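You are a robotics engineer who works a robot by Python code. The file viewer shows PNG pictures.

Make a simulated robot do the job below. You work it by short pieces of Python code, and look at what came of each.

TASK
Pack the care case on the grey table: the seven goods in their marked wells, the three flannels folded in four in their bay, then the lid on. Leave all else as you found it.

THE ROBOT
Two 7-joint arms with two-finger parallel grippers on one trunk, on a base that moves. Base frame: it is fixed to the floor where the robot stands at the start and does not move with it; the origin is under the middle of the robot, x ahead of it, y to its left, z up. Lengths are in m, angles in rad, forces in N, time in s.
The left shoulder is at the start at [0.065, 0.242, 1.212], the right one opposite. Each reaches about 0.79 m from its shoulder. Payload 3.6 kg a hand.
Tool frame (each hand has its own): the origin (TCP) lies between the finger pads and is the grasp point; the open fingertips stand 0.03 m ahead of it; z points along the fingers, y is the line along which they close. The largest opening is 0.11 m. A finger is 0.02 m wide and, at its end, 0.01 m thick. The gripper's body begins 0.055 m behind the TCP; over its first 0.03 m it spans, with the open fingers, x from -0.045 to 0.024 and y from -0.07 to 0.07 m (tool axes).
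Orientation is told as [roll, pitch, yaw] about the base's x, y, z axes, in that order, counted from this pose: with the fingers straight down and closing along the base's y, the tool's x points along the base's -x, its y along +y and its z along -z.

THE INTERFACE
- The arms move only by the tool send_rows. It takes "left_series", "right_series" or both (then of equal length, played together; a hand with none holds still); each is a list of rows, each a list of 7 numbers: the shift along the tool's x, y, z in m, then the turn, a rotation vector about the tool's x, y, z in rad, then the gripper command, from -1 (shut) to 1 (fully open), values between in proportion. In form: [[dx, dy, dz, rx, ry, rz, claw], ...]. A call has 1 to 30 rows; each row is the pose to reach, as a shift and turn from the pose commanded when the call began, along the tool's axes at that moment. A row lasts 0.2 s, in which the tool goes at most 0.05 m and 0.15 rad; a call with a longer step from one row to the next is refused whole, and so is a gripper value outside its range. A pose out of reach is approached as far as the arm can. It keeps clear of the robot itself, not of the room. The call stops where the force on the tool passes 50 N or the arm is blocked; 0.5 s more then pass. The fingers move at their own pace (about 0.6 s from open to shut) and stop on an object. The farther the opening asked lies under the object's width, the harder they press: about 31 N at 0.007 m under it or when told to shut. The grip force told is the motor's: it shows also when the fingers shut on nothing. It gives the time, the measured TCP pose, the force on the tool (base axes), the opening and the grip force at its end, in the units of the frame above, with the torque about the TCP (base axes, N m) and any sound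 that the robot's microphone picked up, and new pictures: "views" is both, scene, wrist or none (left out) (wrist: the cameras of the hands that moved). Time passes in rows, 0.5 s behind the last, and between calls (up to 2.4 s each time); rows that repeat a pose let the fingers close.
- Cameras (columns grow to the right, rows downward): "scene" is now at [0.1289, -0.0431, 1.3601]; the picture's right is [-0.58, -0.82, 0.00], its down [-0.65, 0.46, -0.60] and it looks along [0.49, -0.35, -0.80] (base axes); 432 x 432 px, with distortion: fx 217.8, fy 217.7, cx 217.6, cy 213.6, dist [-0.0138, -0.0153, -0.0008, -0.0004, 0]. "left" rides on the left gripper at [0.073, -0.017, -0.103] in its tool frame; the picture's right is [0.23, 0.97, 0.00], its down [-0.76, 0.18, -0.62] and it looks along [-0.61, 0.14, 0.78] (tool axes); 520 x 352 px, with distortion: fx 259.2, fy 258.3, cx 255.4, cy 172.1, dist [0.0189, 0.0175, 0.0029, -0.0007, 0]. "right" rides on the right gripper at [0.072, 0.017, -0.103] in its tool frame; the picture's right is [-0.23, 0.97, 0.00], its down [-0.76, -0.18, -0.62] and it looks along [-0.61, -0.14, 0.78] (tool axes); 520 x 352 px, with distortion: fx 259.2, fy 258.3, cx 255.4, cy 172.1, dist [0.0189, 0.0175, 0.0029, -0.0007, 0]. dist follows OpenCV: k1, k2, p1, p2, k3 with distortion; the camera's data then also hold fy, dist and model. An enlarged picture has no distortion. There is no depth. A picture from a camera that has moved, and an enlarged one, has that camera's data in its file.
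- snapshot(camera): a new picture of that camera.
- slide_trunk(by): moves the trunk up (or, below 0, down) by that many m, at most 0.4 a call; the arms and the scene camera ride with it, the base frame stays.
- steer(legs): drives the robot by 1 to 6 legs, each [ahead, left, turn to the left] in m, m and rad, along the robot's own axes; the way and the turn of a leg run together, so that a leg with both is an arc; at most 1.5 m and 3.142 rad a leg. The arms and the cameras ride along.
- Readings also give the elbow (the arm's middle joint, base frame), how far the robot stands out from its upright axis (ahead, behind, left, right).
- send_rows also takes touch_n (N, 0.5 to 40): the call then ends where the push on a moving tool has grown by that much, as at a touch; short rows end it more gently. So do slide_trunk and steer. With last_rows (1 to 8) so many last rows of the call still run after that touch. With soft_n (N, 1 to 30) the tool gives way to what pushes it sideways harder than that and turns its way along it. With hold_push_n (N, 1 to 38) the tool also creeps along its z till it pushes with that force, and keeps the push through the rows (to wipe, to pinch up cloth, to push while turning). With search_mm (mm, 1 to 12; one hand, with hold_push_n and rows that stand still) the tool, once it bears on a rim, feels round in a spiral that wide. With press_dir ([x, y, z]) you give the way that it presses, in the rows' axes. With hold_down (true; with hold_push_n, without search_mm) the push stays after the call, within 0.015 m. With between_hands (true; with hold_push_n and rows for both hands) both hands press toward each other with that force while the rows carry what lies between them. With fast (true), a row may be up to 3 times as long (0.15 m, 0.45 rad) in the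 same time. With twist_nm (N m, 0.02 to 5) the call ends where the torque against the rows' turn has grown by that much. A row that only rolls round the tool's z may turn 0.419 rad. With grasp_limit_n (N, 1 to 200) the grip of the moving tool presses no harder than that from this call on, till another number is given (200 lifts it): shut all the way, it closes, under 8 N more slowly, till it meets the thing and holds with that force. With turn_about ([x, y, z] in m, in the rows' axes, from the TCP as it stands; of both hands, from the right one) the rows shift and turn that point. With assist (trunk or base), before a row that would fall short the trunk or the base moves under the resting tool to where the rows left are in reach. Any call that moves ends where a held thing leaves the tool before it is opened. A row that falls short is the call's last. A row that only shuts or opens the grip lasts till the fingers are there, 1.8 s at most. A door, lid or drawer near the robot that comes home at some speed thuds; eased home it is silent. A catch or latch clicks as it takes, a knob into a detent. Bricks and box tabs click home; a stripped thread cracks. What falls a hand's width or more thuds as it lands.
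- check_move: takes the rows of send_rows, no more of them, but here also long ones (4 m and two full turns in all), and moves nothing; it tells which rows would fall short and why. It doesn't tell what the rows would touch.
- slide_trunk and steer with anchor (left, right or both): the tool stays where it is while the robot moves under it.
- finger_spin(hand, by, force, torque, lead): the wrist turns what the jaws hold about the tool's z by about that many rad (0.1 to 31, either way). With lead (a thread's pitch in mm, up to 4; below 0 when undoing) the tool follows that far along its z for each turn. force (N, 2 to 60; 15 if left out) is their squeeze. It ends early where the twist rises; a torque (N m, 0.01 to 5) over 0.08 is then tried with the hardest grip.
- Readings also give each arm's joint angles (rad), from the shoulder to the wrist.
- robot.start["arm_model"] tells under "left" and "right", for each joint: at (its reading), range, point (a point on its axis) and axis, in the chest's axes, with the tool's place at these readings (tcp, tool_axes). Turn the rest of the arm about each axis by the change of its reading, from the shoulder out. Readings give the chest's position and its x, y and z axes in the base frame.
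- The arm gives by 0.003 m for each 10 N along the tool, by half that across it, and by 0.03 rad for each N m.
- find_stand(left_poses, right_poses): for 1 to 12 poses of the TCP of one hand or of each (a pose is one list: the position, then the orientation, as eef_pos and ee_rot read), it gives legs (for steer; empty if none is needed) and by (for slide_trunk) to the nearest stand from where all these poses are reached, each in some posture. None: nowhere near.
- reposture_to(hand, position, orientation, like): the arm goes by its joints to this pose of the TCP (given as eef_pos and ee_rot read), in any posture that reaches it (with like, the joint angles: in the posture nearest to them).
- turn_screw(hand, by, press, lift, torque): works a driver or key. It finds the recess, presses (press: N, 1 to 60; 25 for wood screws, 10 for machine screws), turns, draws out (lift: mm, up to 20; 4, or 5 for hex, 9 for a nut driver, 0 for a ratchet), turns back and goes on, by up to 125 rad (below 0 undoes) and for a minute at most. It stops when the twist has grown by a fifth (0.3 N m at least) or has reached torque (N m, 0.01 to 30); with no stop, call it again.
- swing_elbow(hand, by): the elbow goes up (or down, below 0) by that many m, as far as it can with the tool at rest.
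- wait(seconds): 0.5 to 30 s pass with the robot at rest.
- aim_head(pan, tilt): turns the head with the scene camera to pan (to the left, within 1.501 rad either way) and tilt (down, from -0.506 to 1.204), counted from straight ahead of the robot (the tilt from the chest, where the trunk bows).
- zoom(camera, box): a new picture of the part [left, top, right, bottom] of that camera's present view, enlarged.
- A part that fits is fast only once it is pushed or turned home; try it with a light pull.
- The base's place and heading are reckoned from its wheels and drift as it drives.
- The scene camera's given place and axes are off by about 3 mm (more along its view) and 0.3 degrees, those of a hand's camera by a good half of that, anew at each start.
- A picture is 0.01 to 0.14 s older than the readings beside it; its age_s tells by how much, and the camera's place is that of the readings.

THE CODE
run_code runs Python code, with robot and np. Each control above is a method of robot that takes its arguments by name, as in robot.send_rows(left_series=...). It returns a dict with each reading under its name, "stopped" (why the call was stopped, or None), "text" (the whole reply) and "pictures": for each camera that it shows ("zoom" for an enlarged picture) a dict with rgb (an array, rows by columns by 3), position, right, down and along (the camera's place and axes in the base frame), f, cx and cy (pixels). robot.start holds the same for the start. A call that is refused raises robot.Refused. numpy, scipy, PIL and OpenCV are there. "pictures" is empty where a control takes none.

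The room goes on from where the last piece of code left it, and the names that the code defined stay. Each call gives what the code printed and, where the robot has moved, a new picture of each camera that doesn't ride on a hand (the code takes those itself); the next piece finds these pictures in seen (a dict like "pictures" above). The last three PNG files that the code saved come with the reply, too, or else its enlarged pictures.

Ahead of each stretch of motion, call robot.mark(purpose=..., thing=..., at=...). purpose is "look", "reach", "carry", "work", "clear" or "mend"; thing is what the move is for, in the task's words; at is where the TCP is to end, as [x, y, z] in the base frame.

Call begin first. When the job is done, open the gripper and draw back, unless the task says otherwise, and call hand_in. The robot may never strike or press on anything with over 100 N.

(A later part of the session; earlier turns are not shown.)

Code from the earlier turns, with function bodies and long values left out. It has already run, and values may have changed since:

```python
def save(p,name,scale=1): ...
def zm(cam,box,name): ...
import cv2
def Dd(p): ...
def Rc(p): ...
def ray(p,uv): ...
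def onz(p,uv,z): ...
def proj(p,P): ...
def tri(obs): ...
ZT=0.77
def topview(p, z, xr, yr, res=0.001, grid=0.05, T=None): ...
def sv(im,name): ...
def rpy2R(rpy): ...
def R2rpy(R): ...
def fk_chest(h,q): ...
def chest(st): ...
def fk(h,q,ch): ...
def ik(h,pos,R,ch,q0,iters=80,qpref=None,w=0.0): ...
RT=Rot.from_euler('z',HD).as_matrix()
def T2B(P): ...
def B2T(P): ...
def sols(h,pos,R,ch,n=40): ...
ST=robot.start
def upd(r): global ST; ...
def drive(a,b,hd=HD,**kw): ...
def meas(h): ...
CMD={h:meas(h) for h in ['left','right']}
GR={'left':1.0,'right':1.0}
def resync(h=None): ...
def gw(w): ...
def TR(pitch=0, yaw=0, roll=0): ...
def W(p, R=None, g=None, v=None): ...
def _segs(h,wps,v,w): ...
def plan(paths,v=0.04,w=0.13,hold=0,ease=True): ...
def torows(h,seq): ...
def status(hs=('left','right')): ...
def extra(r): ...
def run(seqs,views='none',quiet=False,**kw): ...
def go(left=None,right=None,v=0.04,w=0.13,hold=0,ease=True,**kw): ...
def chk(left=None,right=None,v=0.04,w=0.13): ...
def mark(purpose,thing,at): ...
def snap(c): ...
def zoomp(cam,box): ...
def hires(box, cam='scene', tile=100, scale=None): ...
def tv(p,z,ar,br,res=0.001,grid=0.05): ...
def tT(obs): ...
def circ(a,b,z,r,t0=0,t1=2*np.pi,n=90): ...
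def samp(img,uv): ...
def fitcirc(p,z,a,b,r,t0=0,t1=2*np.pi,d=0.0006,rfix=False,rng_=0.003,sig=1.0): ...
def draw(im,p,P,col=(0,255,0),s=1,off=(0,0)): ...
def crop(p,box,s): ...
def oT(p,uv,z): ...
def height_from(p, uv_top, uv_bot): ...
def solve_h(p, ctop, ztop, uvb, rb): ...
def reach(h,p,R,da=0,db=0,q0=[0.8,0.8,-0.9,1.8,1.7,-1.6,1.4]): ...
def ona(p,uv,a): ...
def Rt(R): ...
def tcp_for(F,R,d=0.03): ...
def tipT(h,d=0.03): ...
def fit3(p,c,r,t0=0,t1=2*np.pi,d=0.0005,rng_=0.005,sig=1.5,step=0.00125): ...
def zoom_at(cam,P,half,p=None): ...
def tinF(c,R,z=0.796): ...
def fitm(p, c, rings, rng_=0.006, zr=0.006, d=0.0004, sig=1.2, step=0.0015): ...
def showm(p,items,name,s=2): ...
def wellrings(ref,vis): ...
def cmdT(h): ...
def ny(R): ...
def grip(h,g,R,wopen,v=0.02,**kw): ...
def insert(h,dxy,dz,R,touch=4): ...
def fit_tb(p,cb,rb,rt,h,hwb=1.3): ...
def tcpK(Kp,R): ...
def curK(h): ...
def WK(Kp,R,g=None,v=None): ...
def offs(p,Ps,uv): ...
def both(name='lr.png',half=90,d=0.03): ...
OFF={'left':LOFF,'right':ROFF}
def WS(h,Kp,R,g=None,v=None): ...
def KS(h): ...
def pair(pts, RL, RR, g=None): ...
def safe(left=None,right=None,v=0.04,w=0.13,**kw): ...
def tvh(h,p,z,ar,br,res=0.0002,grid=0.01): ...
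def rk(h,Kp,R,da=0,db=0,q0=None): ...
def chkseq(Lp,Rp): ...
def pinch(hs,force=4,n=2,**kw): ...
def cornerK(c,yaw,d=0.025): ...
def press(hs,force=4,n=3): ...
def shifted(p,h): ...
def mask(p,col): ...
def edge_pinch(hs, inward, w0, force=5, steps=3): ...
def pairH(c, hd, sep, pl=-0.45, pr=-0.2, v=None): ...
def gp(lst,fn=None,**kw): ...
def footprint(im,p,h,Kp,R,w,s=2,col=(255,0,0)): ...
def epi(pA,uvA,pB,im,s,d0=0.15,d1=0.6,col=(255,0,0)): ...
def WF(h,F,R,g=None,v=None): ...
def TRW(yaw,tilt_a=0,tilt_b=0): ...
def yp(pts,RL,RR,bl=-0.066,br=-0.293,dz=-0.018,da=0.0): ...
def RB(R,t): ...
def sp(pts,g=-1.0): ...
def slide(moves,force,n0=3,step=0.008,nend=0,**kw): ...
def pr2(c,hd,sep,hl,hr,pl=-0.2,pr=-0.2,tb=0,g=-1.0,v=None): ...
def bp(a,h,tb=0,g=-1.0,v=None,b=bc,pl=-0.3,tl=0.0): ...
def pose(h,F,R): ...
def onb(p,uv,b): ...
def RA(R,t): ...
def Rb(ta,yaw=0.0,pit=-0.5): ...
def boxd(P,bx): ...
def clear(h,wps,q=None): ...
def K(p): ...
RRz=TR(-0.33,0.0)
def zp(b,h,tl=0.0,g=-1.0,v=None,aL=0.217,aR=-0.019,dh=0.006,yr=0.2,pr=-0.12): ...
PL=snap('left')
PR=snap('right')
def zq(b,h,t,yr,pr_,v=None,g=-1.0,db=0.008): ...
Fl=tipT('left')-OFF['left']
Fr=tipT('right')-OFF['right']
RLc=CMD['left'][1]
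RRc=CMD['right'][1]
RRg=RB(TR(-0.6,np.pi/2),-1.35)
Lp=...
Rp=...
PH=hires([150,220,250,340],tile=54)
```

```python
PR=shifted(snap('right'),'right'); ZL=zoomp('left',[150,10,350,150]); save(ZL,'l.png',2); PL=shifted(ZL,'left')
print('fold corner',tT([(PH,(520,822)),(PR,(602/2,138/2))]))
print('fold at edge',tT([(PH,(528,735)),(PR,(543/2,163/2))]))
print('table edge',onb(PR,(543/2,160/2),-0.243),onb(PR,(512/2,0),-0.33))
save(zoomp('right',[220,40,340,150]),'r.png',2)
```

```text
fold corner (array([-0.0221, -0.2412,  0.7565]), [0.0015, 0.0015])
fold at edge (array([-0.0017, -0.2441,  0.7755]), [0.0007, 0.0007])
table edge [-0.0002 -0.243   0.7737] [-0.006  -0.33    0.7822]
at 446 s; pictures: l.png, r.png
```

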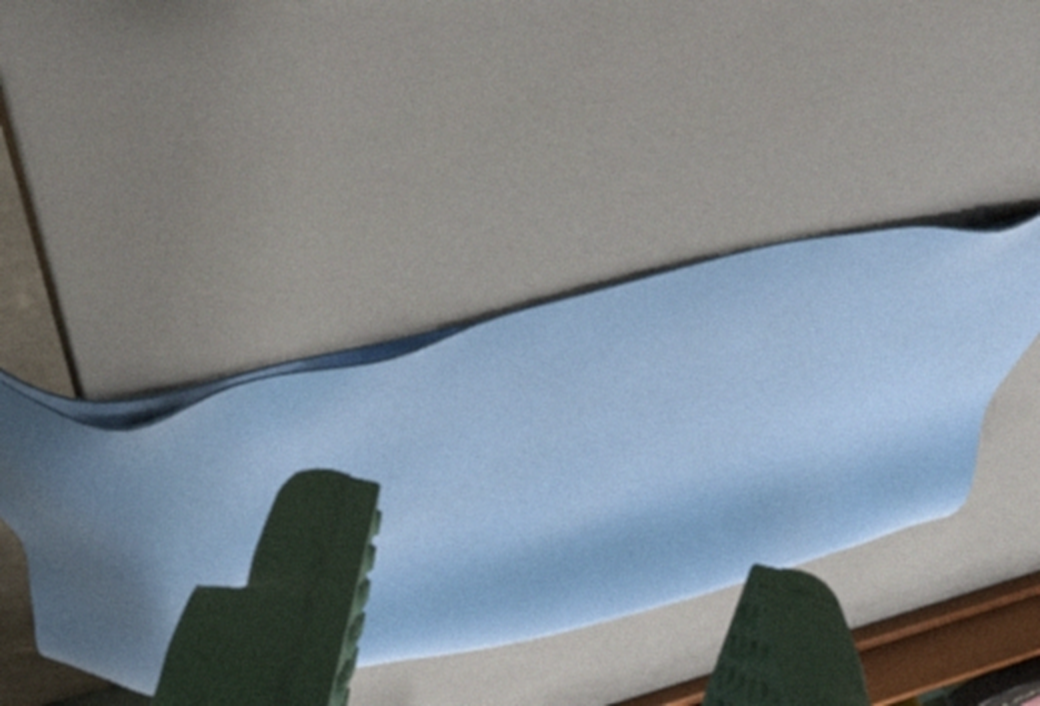

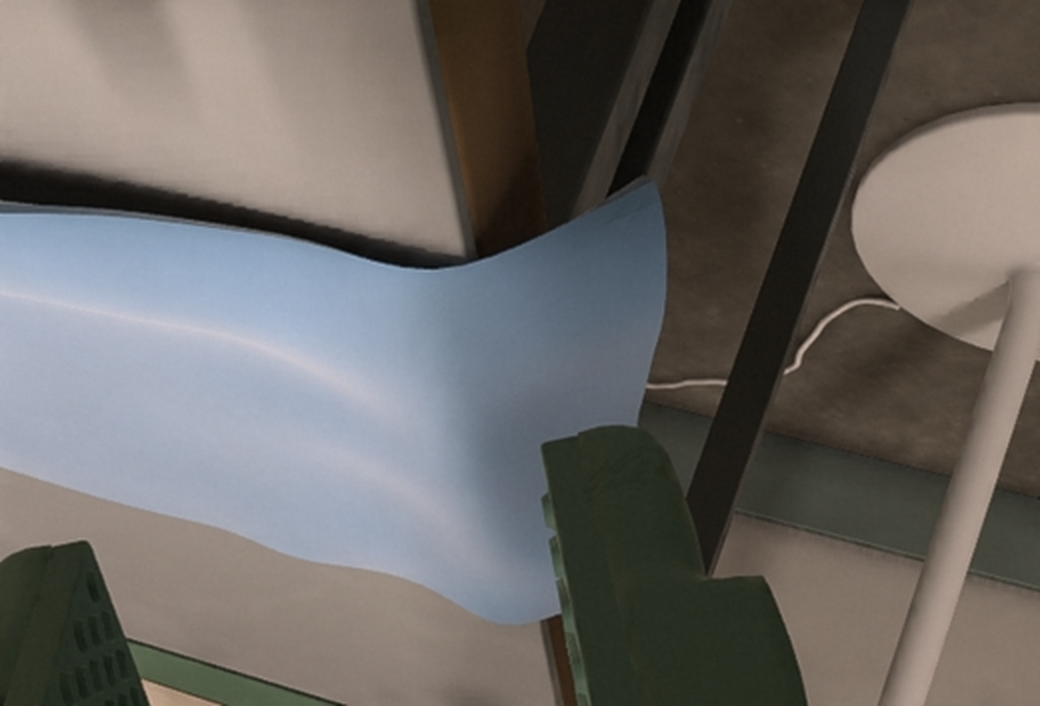

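```python
RLg=RB(TR(-0.6,-np.pi/2),-1.42); RRg=RB(TR(-0.6,np.pi/2),-1.42)
zl=Rt(RLg)[:,2]; zr=Rt(RRg)[:,2]
GL=np.array([-0.0105,-0.136,ZT+0.002]); GRt=np.array([-0.0105,-0.224,ZT+0.003])
Lp=[WF('left',[-0.025,-0.08,ZT+0.055],RB(TR(-0.68,-np.pi/2),-1.05),gw(0.06)),WF('left',GL-0.03*zl,RLg,gw(0.06))]
Rp=[WF('right',[-0.03,-0.28,ZT+0.05],RB(TR(-0.68,np.pi/2),-1.05),gw(0.06)),WF('right',GRt-0.03*zr,RRg,gw(0.06))]
chk(left=Lp+[WF('left',GL,RLg)],right=Rp+[WF('right',GRt,RRg)])
mark('reach','blue flannel: corners of the short end',tcp_for(GRt+OFF['right'],RRg))
r=safe(left=Lp,right=Rp,v=0.03,w=0.13)
save(snap('left'),'l.png',2); save(snap('right'),'r.png',2); PH=hires([140,290,250,360],tile=48); save(PH,'h.png',1)
```

```text
CHECK 9 rows: every row is in reach
CHECK 9 rows: every row is in reach
L T [-0.0644 -0.1182  0.7901] rpy [ 1.449 -0.085 -2.166] F [ 0.4 -0.1  0.5] w 0.0589 gf 0.1 q [-0.63  0.27 -0.24  1.88 -0.72  0.49 -1.06] elb [-0.45  0.07  0.97]
R T [-0.0618 -0.2594  0.793 ] rpy [-1.447 -0.089  2.166] F [-0.2  1.4  3.7] w 0.0586 gf 0.0 q [ 0.53  0.52 -1.93  1.82 -0.97 -1.38  0.83] elb [-0.17 -0.62  0.95]
  >> left joints allow a turn about the tool's z of: [2.269, -5.76]
  >> right joints allow a turn about the tool's z of: [2.269, -4.363]
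at 449 s; pictures: scene, l.png, r.png, h.png
```

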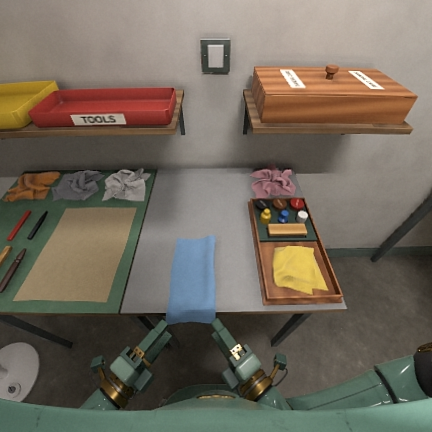

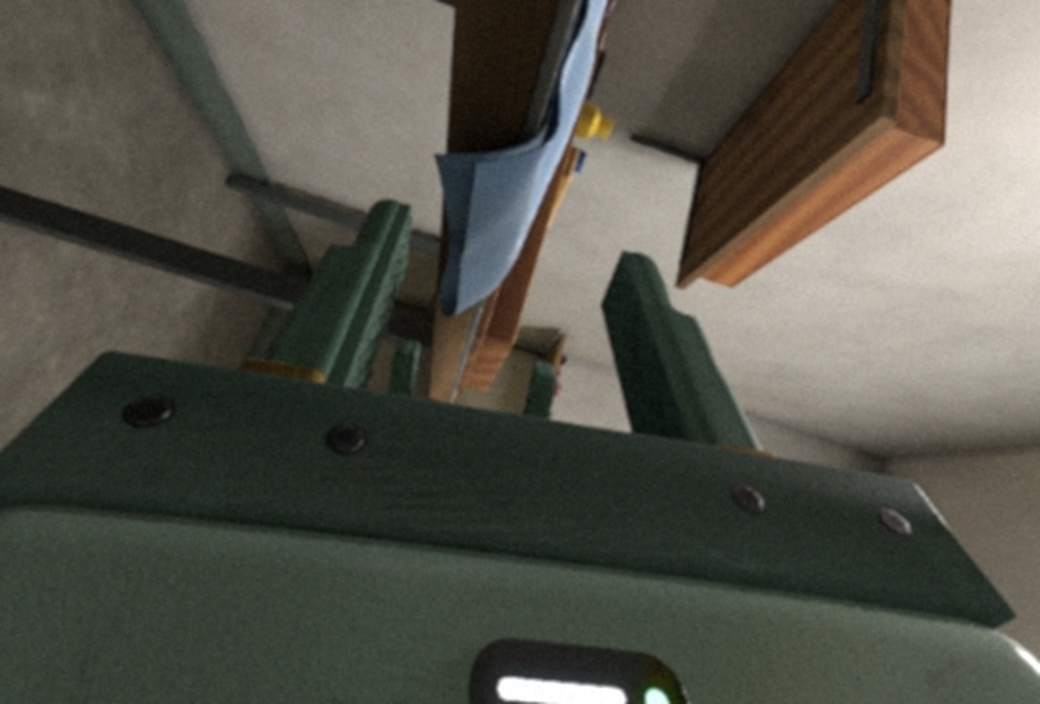

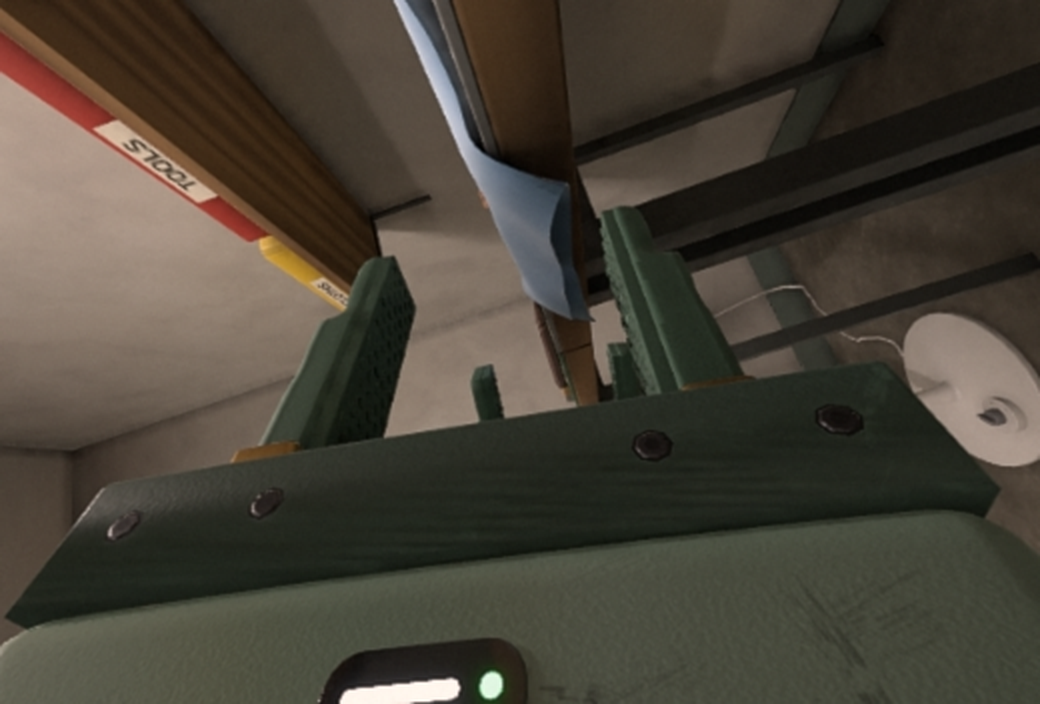

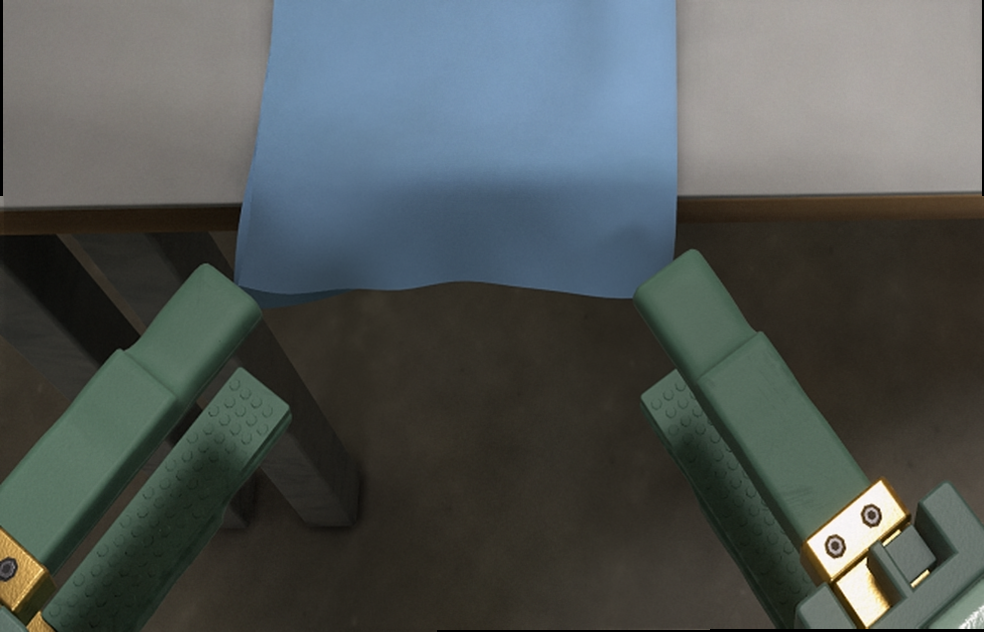

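```python
err={}
for h,uvs in (('left',[(238,368),(290,407)]),('right',[(678,371),(641,399)])):
    p_,R_=meas(h); Rt_=RT.T@R_; Ft=B2T(p_+0.03*R_[:,2])-OFF[h]
    y=Rt_[:,1]*(-1 if Rt_[2,1]>0 else 1); low=Ft+y*ST[h+'_width']/2
    obs=np.mean([oT(PH,uv,low[2]) for uv in uvs],axis=0); err[h]=obs-low
    print(h,'pred',low.round(4),'seen',obs.round(4),'err',err[h].round(4))
print('edge',oT(PH,(150,204),ZT),oT(PH,(760,193),ZT),'cloth sides',oT(PH,(242,203),ZT+0.002),oT(PH,(678,195),ZT+0.003))
```

```text
left pred [-0.0383 -0.1192  0.7468] seen [-0.0448 -0.1239  0.7468] err [-0.0065 -0.0047 -0.    ]
right pred [-0.0397 -0.2413  0.7473] seen [-0.0455 -0.2386  0.7473] err [-0.0058  0.0027 -0.    ]
edge [-0.0009 -0.0881  0.77  ] [ 0.0002 -0.2686  0.77  ] cloth sides [-0.0016 -0.1158  0.772 ] [-0.001  -0.2443  0.773 ]
at 449 s; pictures: none, as the robot has not moved
```

```python
GL=np.array([-0.0045,-0.130,ZT+0.002]); GRt=np.array([-0.0045,-0.228,ZT+0.003])
r=go(left=[WF('left',GL,RLg,gw(0.058))],right=[WF('right',GRt,RRg,gw(0.058))],v=0.012)
save(zoomp('scene',[150,295,235,345]),'z0.png',1.5)
seq={h:[(CMD[h][0],CMD[h][1],g) for g in (gw(0.035),gw(0.015),-1.0,-1.0)] for h in ('left','right')}
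r=run(seq)
PH=hires([140,290,250,360],tile=48); save(PH,'h.png',1); both(half=80)
```

```text
L T [-0.0335 -0.1291  0.7861] rpy [ 1.449 -0.085 -2.168] F [ 0.2 -0.2  0.6] w 0.0589 gf 0.1 q [-0.53  0.27 -0.29  1.85 -0.72  0.42 -1.01] elb [-0.42  0.07  0.95]
R T [-0.0309 -0.2467  0.7894] rpy [-1.447 -0.089  2.166] F [-0.3  0.8  3.8] w 0.0586 gf 0.0 q [ 0.59  0.48 -1.92  1.76 -0.93 -1.34  0.84] elb [-0.15 -0.61  0.95]
  >> left joints allow a turn about the tool's z of: [2.269, -5.76]
  >> right joints allow a turn about the tool's z of: [2.269, -4.363]
L T [-0.0334 -0.1294  0.7874] rpy [ 1.456 -0.084 -2.168] F [ 0.5 -0.1  4.7] w 0.0026 gf 31.3 q [-0.53  0.27 -0.29  1.85 -0.72  0.43 -1.01] elb [-0.42  0.07  0.95]
R T [-0.0311 -0.2464  0.7892] rpy [-1.447 -0.091  2.167] F [-0.5  1.1  3.8] w 0.0026 gf 31.0 q [ 0.59  0.48 -1.92  1.76 -0.93 -1.34  0.84] elb [-0.15 -0.61  0.95]
  >> left joints allow a turn about the tool's z of: [2.269, -5.76]
  >> right joints allow a turn about the tool's z of: [2.269, -4.363]
at 452 s; pictures: scene, z0.png, h.png, lr.png
```

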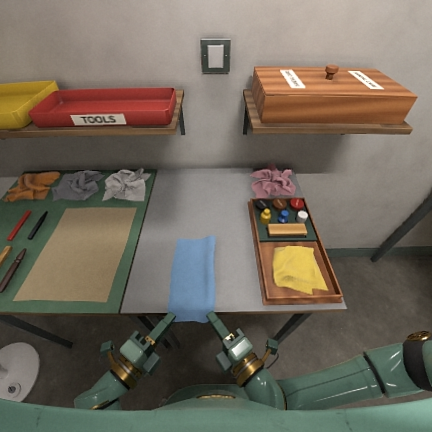

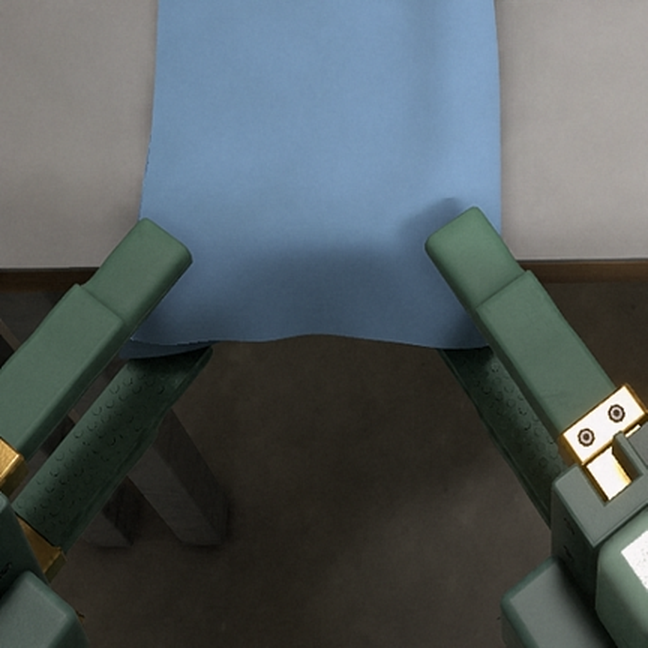

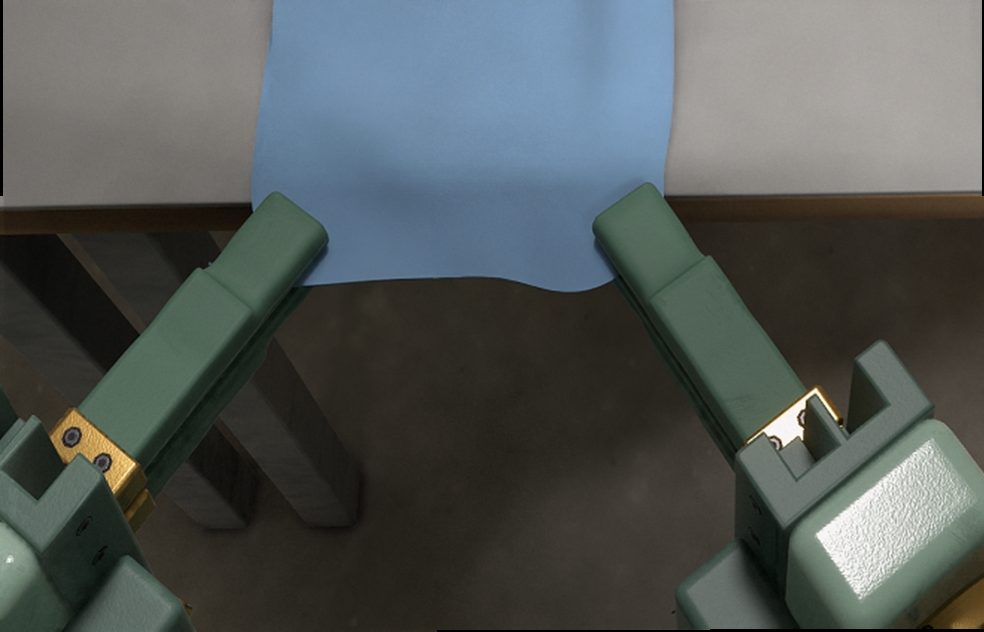

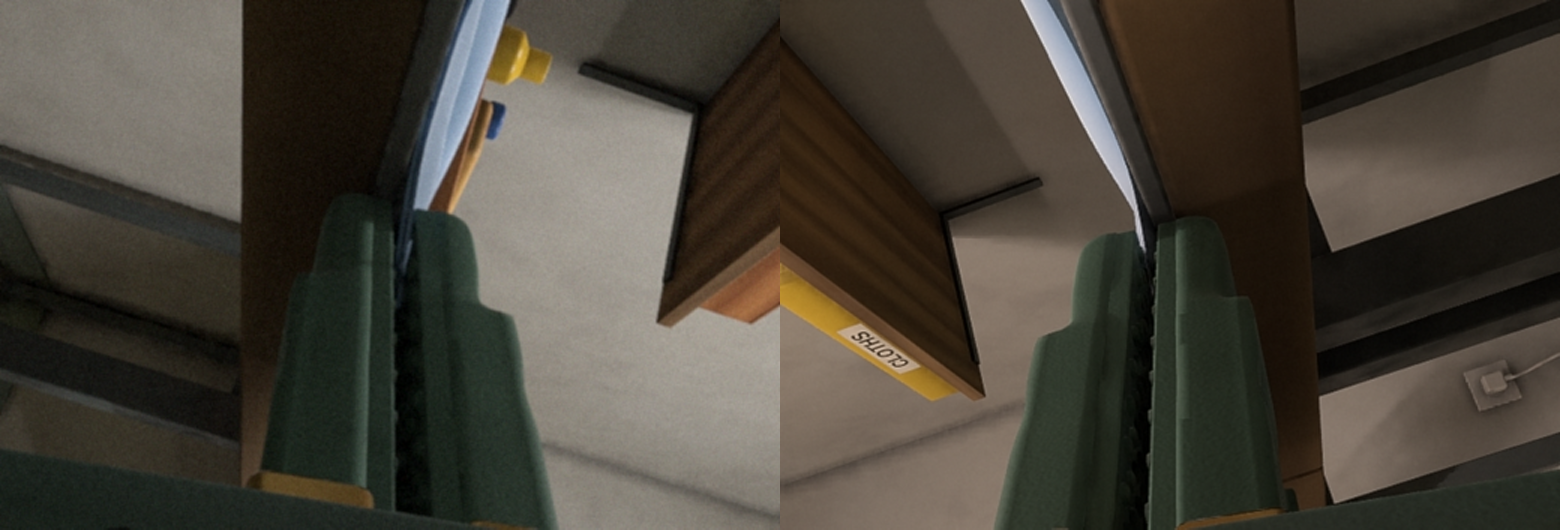

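```python
def sq(a,b,h,t,sep=0.094,g=-1.0,v=None,pit=-0.6,dh=0.0):
    return (WF('left',[a,b+sep/2,ZT+h],RB(TR(pit,-np.pi/2),t),g,v),WF('right',[a,b-sep/2,ZT+h+dh],RB(TR(pit,np.pi/2),t),g,v))
bb=-0.477
lst=[sq(-0.006,-0.179,0.03,-1.3,0.099,v=0.02),sq(0.03,-0.185,0.12,-0.75,0.097),sq(0.06,-0.21,0.22,-0.25,0.095),sq(0.05,-0.29,0.285,0.0),sq(-0.01,-0.42,0.29,0.0),sq(-0.03,bb,0.27,0.0)]
rest=[sq(-0.025,bb,0.225,0.05),sq(0.06,bb,0.215,0.15),sq(0.14,bb,0.2,0.15),sq(0.185,bb,0.16,0.1),sq(0.18,bb,0.12,0),sq(0.13,bb,0.095,-0.15),sq(0.072,bb,0.028,-0.35)]
gp(lst+rest,fn=chk,v=0.033)
```

```text
CHECK 35 rows: left hand would fall short: row 6, 7, 8, 9, 10, 11 (row 6: joint 4 at its end (1 is at the shoulder); short by 0.019 m and 0.087 rad; another posture of the arm reaches the last pose; with assist the robot looks for a place from which the rows are in reach)
at 452 s; pictures: scene
```

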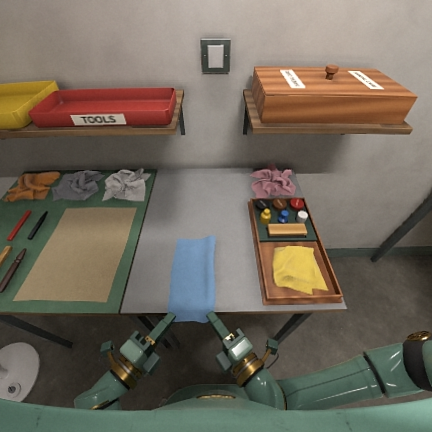

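```python
import inspect,time
status()
print(CMD,GR)
```

```text
L T [-0.0334 -0.1294  0.7874] rpy [ 1.456 -0.084 -2.168] F [ 0.5 -0.1  4.7] w 0.0026 gf 31.3 q [-0.53  0.27 -0.29  1.85 -0.72  0.43 -1.01] elb [-0.42  0.07  0.95]
R T [-0.0311 -0.2464  0.7892] rpy [-1.447 -0.091  2.167] F [-0.5  1.1  3.8] w 0.0026 gf 31.0 q [ 0.59  0.48 -1.92  1.76 -0.93 -1.34  0.84] elb [-0.15 -0.61  0.95]
{'left': (array([ 0.2874, -0.0293,  0.7862]), array([[ 0.3103,  0.1445,  0.9396],
       [ 0.9468,  0.0412, -0.319 ],
       [-0.0848,  0.9887, -0.124 ]])), 'right': (array([ 0.3233, -0.1406,  0.7897]), array([[ 0.7633, -0.1445,  0.6297],
       [-0.6404, -0.0412,  0.7669],
       [-0.0848, -0.9887, -0.124 ]]))} {'left': -1.0, 'right': -1.0}
at 452 s; pictures: none, as the robot has not moved
```

```python
p=snap('scene'); save(p,'s.png',2)
im=hires([140,200,350,350],tile=70)
print(type(im))
try:
    sv(im['rgb'] if isinstance(im,dict) else im,'h.png')
except Exception as e: print(e)
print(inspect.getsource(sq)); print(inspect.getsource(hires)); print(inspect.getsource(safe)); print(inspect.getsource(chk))
```

```text
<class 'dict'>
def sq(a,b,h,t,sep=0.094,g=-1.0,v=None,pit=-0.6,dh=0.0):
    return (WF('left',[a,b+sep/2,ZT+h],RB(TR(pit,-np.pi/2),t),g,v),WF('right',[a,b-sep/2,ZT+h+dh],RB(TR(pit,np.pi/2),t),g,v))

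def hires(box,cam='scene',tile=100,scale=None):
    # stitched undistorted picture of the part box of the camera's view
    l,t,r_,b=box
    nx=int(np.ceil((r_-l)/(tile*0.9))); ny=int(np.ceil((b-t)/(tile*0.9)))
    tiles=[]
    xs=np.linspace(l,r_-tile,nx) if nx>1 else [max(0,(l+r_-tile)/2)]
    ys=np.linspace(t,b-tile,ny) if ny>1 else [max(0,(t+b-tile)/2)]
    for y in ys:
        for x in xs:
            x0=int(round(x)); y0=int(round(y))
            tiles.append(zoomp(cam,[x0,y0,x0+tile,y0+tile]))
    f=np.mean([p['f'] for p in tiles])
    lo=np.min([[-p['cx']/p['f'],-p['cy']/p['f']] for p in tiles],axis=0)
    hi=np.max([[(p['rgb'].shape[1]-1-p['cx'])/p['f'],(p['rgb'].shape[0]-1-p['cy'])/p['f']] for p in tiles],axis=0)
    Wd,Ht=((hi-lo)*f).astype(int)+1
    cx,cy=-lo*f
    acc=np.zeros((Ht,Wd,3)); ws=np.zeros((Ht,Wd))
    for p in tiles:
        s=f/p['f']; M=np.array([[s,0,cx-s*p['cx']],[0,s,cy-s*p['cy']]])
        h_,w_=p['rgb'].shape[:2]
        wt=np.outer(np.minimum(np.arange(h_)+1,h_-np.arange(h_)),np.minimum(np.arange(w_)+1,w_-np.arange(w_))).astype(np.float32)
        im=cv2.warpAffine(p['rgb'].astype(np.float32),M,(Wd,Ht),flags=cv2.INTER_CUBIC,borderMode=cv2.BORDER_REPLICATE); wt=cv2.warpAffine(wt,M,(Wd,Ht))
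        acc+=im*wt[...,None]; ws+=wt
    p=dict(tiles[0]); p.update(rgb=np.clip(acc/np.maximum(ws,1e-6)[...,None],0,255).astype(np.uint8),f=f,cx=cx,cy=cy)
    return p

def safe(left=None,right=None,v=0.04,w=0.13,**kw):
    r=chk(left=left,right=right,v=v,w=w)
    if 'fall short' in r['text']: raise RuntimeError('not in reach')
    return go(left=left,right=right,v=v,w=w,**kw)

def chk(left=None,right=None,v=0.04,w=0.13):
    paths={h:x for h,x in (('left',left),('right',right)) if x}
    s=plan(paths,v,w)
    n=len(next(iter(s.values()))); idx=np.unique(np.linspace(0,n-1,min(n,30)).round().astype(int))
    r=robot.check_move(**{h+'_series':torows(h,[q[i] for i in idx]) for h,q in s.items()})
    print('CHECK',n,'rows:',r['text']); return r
at 452 s; pictures: s.png, h.png
```

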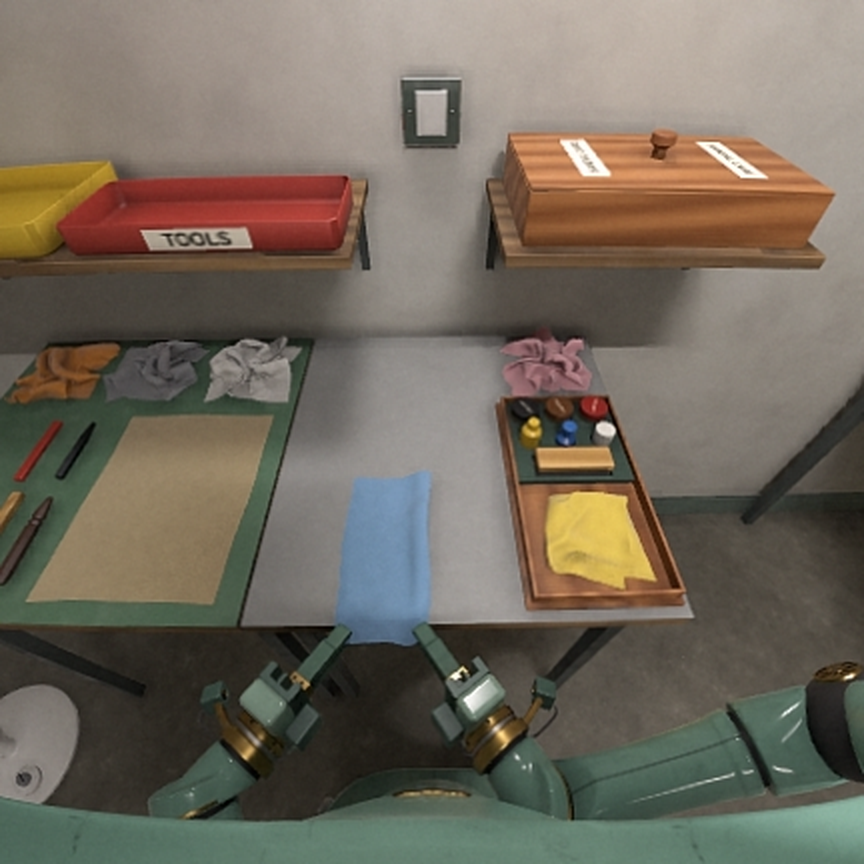

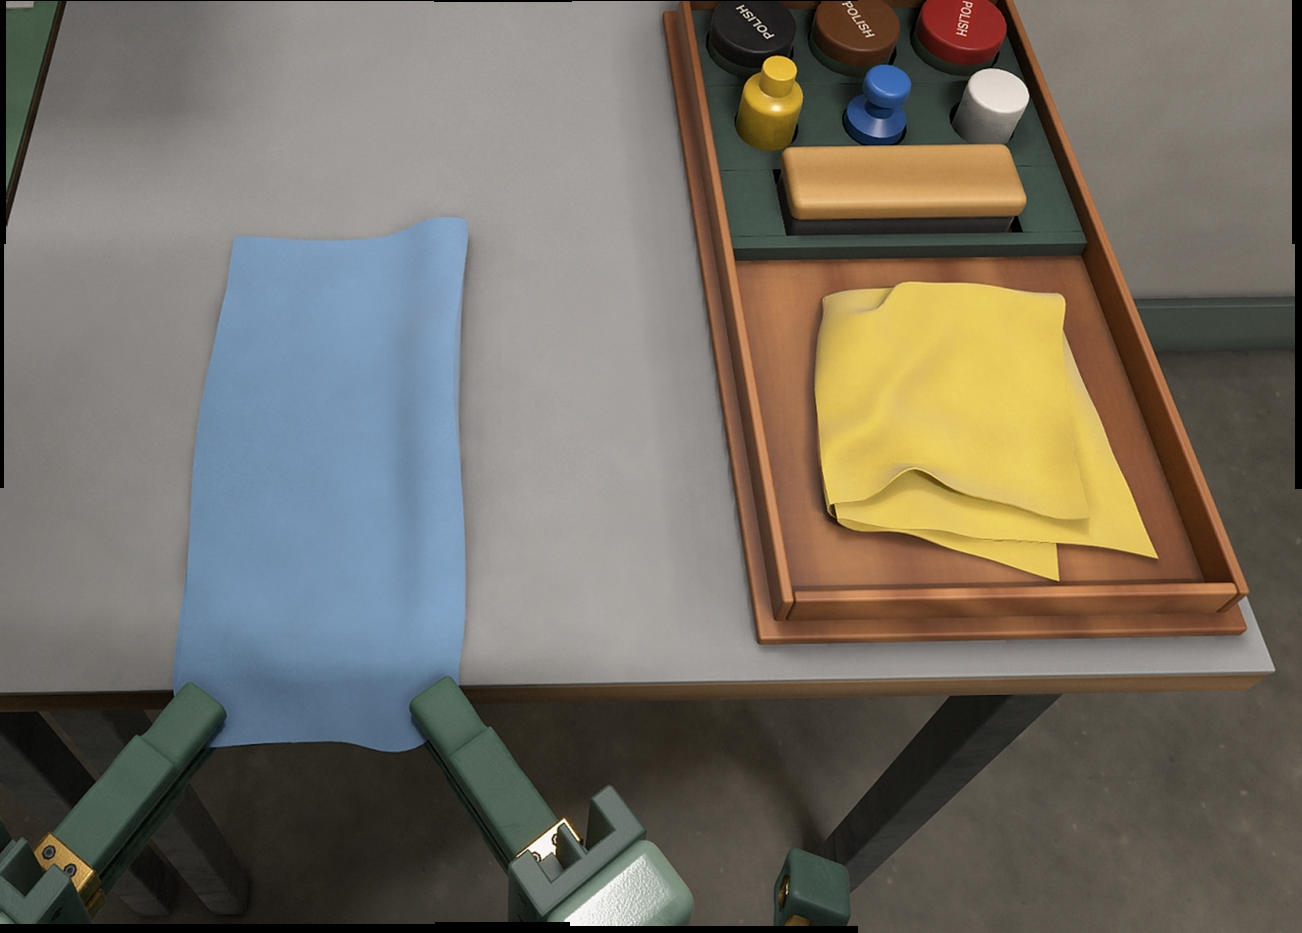

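```python
lst=[sq(-0.003,-0.179,0.028,-1.3,0.099),sq(0.06,-0.195,0.10,-0.9),sq(0.115,-0.225,0.19,-0.45),sq(0.11,-0.28,0.29,-0.05),sq(0.03,-0.40,0.295,0),sq(-0.03,bb,0.27,0)]
r=gp(lst,fn=chk)
```

```text
CHECK 18 rows: every row is in reach
at 452 s; pictures: scene
```

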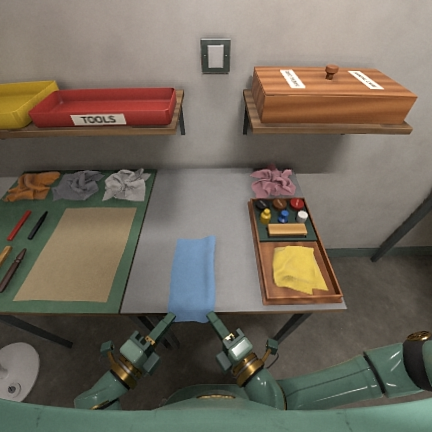

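```python
lst[0]=sq(-0.006,-0.179,0.028,-1.3,0.098)
mark('carry','blue flannel',[-0.03,bb,ZT+0.27])
r=gp(lst,v=0.035)
im=hires([200,190,370,350],tile=70); sv(im['rgb'],'h.png')
both()
```

```text
CHECK 19 rows: every row is in reach
L T [-0.0351 -0.4289  1.0752] rpy [ 0.002 -0.599 -1.573] F [ 0.1 -0.1 -0.1] w 0.0026 gf 31.3 q [ 1.33 -0.1  -1.24  1.93  1.68 -1.76  0.87] elb [ 0.03 -0.07  1.11]
R T [-0.0313 -0.5424  1.077 ] rpy [-0.004 -0.6    1.575] F [-0.3  0.8  1.6] w 0.0026 gf 31.4 q [ 1.73  1.69 -1.52  2.35  2.56 -1.52 -0.53] elb [-0.28 -0.8   1.21]
  >> left joints allow a turn about the tool's z of: [3.84, -2.094]
  >> right joints allow a turn about the tool's z of: [3.491, -2.443]
at 458 s; pictures: scene, h.png, lr.png
```

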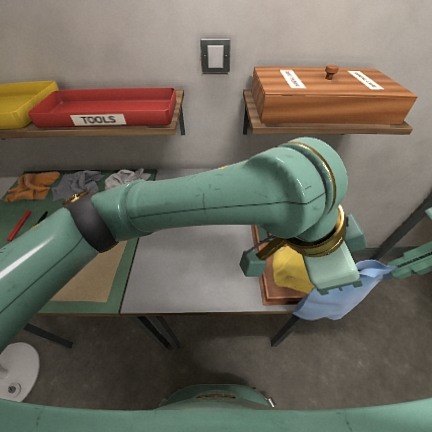

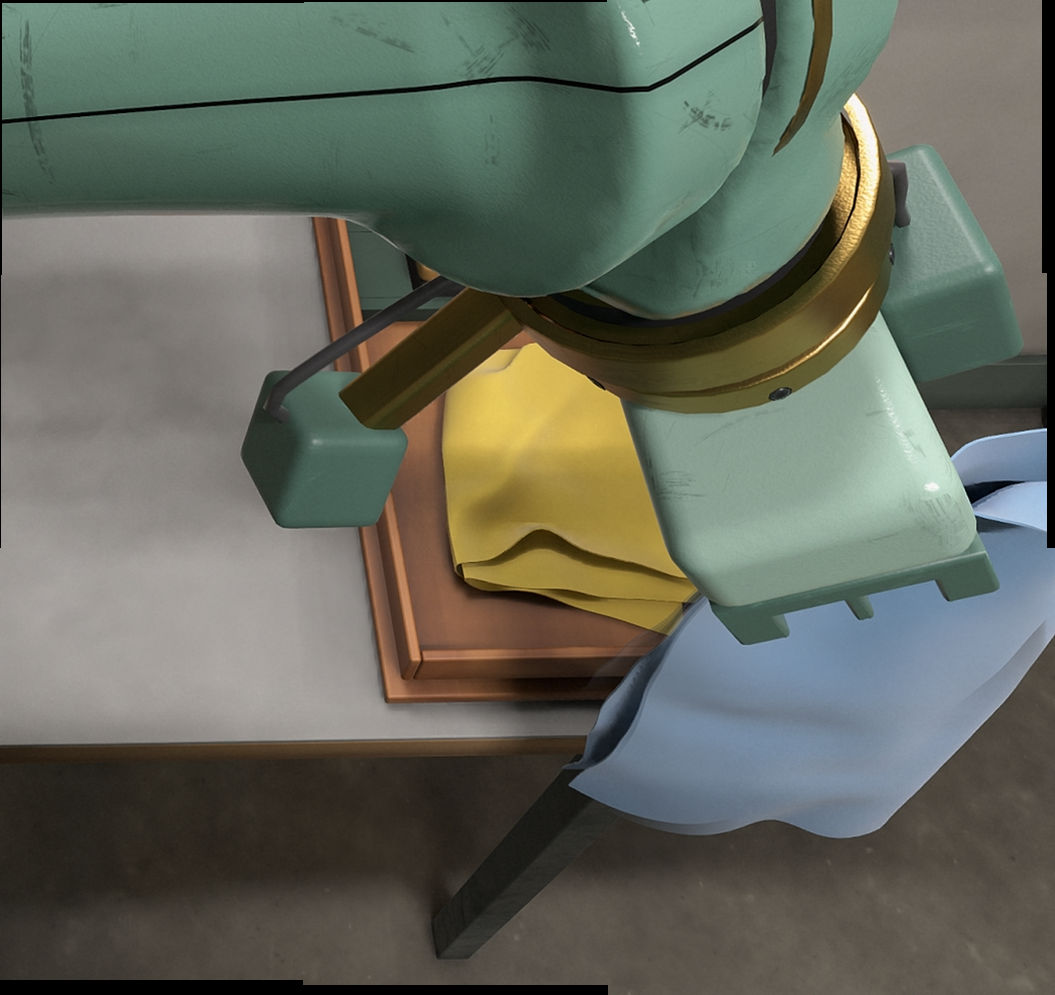

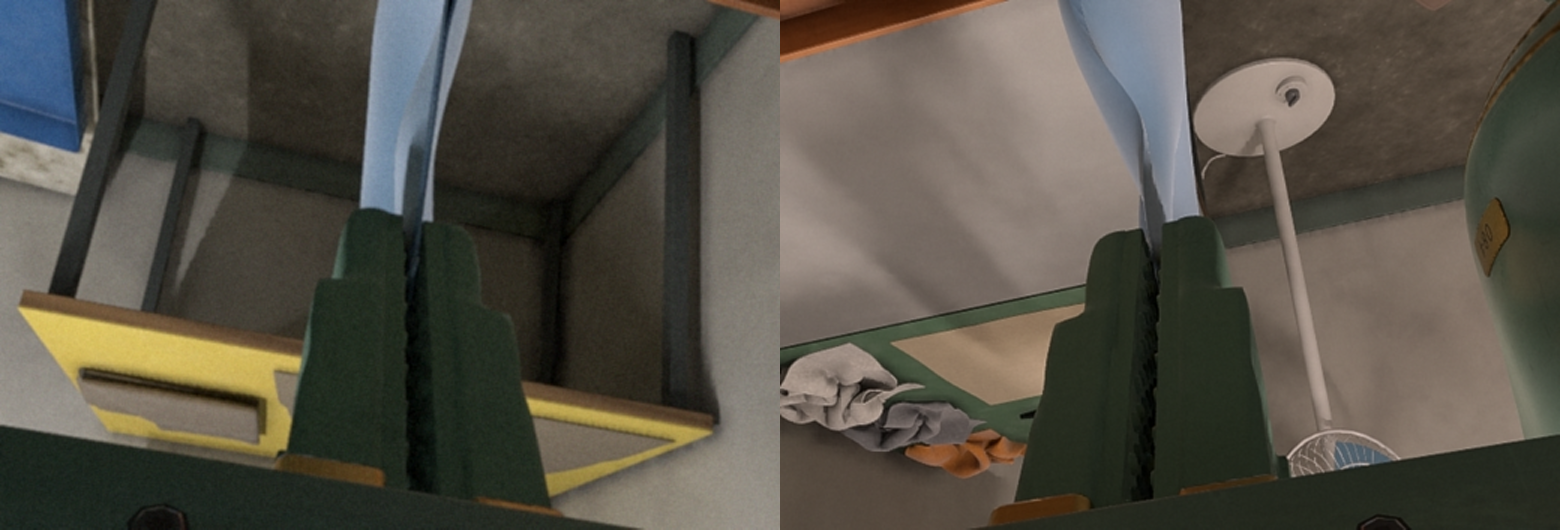

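```python
pl=snap('left'); pr_=snap('right')
from PIL import Image
sv(np.hstack([cv2.resize(pl['rgb'],None,fx=1.5,fy=1.5),cv2.resize(pr_['rgb'],None,fx=1.5,fy=1.5)]),'lr.png')
for uv in [(568,785),(565,768),(885,828),(700,836),(775,820)]:
    print(uv,[np.round(ona(im,uv,a),3) for a in (-0.045,-0.03,-0.015)])
```

```text
(568, 785) [array([-0.045, -0.411,  0.866]), array([-0.03, -0.43,  0.81]), array([-0.015, -0.448,  0.755])]
(565, 768) [array([-0.045, -0.405,  0.886]), array([-0.03 , -0.423,  0.833]), array([-0.015, -0.44 ,  0.78 ])]
(885, 828) [array([-0.045, -0.552,  0.803]), array([-0.03 , -0.586,  0.741]), array([-0.015, -0.619,  0.679])]
(700, 836) [array([-0.045, -0.483,  0.794]), array([-0.03 , -0.508,  0.732]), array([-0.015, -0.534,  0.669])]
(775, 820) [array([-0.045, -0.504,  0.817]), array([-0.03 , -0.532,  0.756]), array([-0.015, -0.56 ,  0.696])]
at 458 s; pictures: lr.png
```

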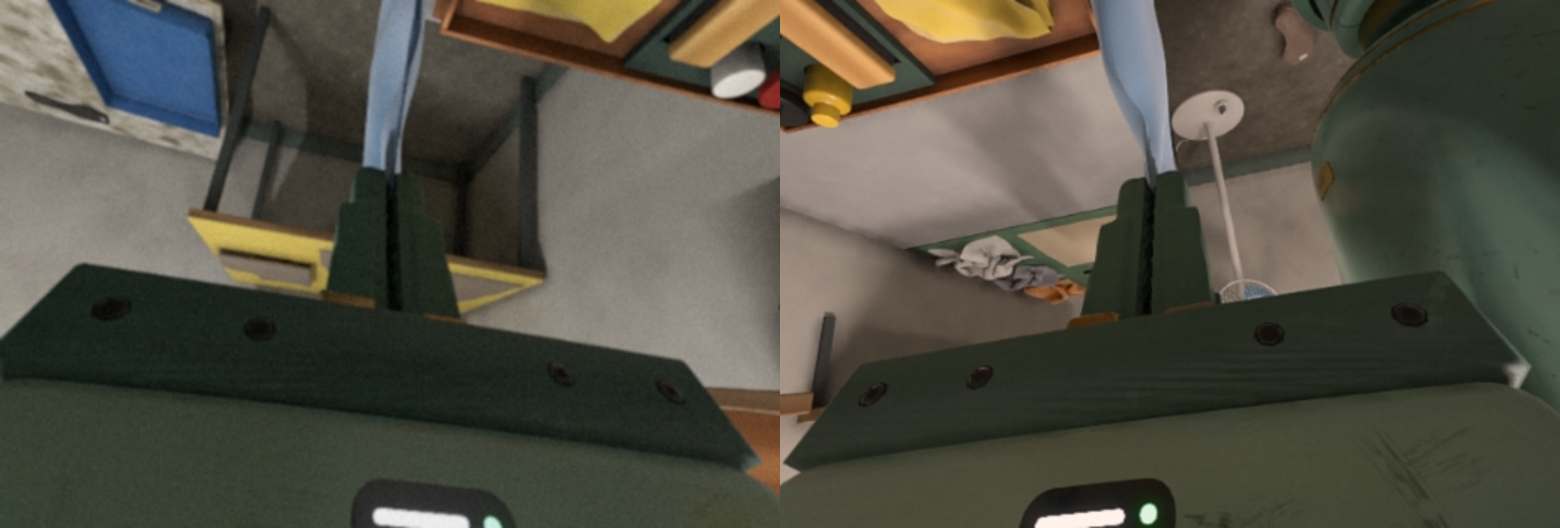

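```python
bb=-0.470
lst=[sq(-0.015,-0.474,0.24,0),sq(0.06,bb,0.22,0),sq(0.14,bb,0.2,0),sq(0.185,bb,0.165,0)]
mark('work','blue flannel',[0.185,bb,ZT+0.165])
r=gp(lst,v=0.03)
im=hires([230,190,370,330],tile=70); sv(im['rgb'],'h.png')
pl=snap('left'); pr_=snap('right')
sv(np.hstack([cv2.resize(pl['rgb'],None,fx=1.5,fy=1.5),cv2.resize(pr_['rgb'],None,fx=1.5,fy=1.5)]),'lr.png')
```

```text
CHECK 10 rows: every row is in reach
L T [ 0.1799 -0.4227  0.9697] rpy [ 0.005 -0.602 -1.575] F [ 0.  -0.2 -0.1] w 0.0026 gf 31.3 q [ 1.21 -0.15 -1.06  1.08  1.6  -1.51 -0.11] elb [ 0.01 -0.08  1.08]
R T [ 0.1839 -0.5354  0.9715] rpy [ 0.004 -0.6    1.565] F [-0.9  0.7  1.5] w 0.0026 gf 30.6 q [ 1.55  1.02 -1.62  1.48  2.48 -1.38 -0.89] elb [-0.08 -0.74  1.18]
  >> left joints allow a turn about the tool's z of: [2.793, -3.142]
  >> right joints allow a turn about the tool's z of: [4.189, -2.269]
at 460 s; pictures: scene, h.png, lr.png
```

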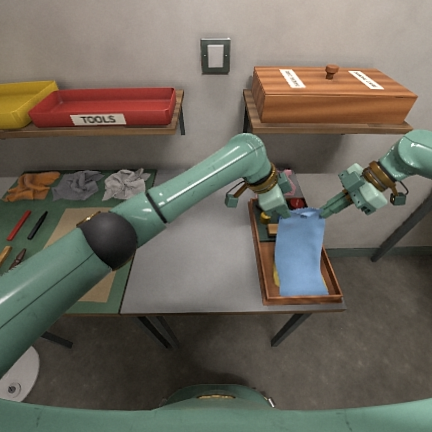

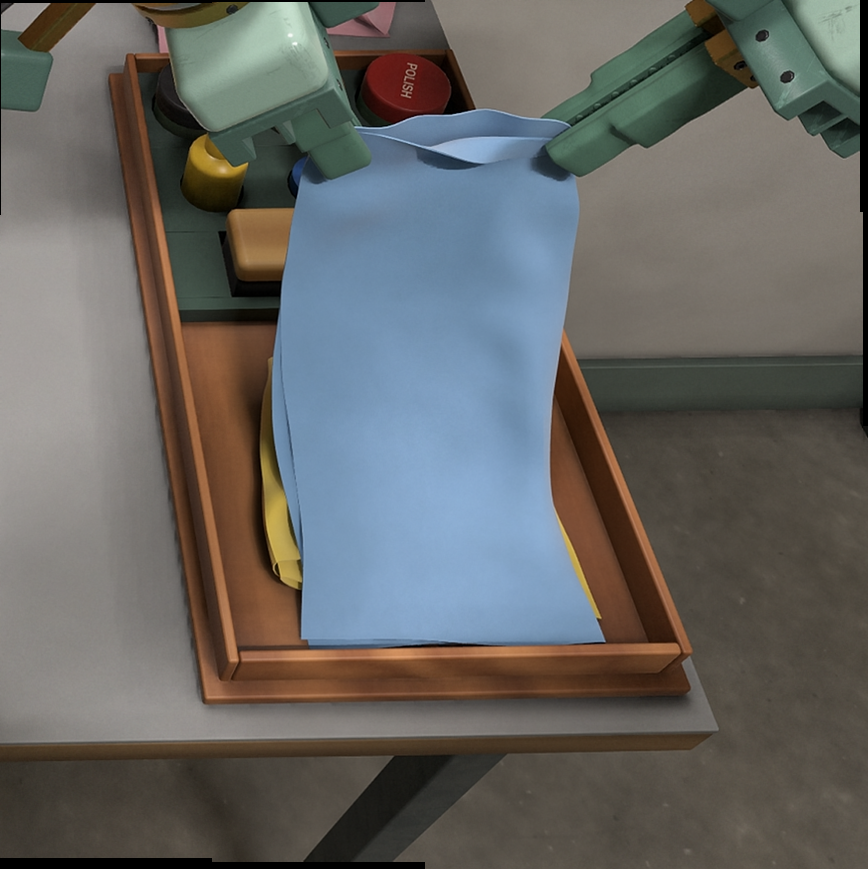

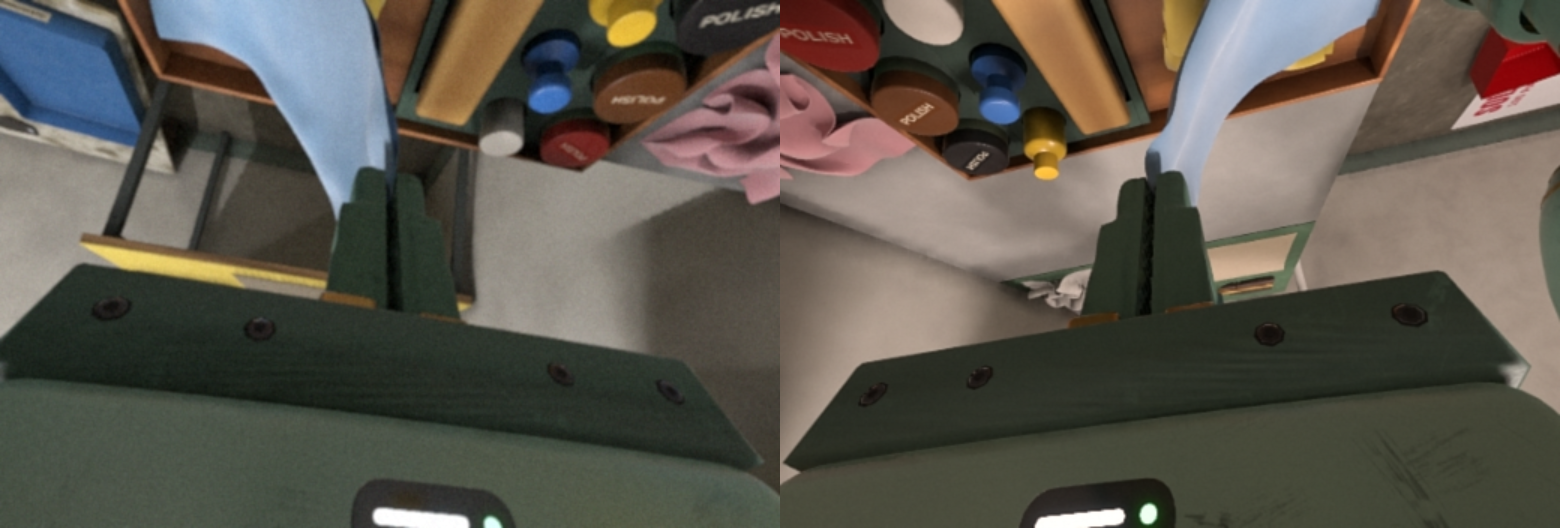

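```python
for uv in [(302,638),(605,641),(308,645)]: print(np.round(oT(im,uv,ZT+0.02),3))
lst=[sq(0.203,bb,0.163,0),sq(0.195,bb,0.125,0),sq(0.165,bb,0.10,-0.05)]
mark('work','blue flannel',[0.165,bb,ZT+0.10])
r=gp(lst,v=0.025)
im=hires([230,190,370,330],tile=70); sv(im['rgb'],'h.png')
pl=snap('left'); pr_=snap('right')
sv(np.hstack([cv2.resize(pl['rgb'],None,fx=1.5,fy=1.5),cv2.resize(pr_['rgb'],None,fx=1.5,fy=1.5)]),'lr.png')
```

```text
[ 0.036 -0.414  0.79 ]
[ 0.034 -0.546  0.79 ]
[ 0.033 -0.416  0.79 ]
CHECK 5 rows: every row is in reach
L T [ 0.1587 -0.4225  0.9053] rpy [ 0.059 -0.6   -1.603] F [-0.3 -1.   0.3] w 0.0026 gf 31.2 q [ 1.07 -0.12 -1.13  1.14  1.44 -1.37 -0.16] elb [-0.   -0.07  1.04]
R T [ 0.1628 -0.5354  0.9065] rpy [-0.059 -0.604  1.6  ] F [-0.5  0.7  1.8] w 0.0026 gf 31.0 q [ 1.4   1.06 -1.64  1.54  2.36 -1.15 -1.05] elb [-0.1  -0.75  1.16]
  >> left joints allow a turn about the tool's z of: [2.793, -3.142]
  >> right joints allow a turn about the tool's z of: [4.363, -2.094]
at 462 s; pictures: scene, h.png, lr.png
```

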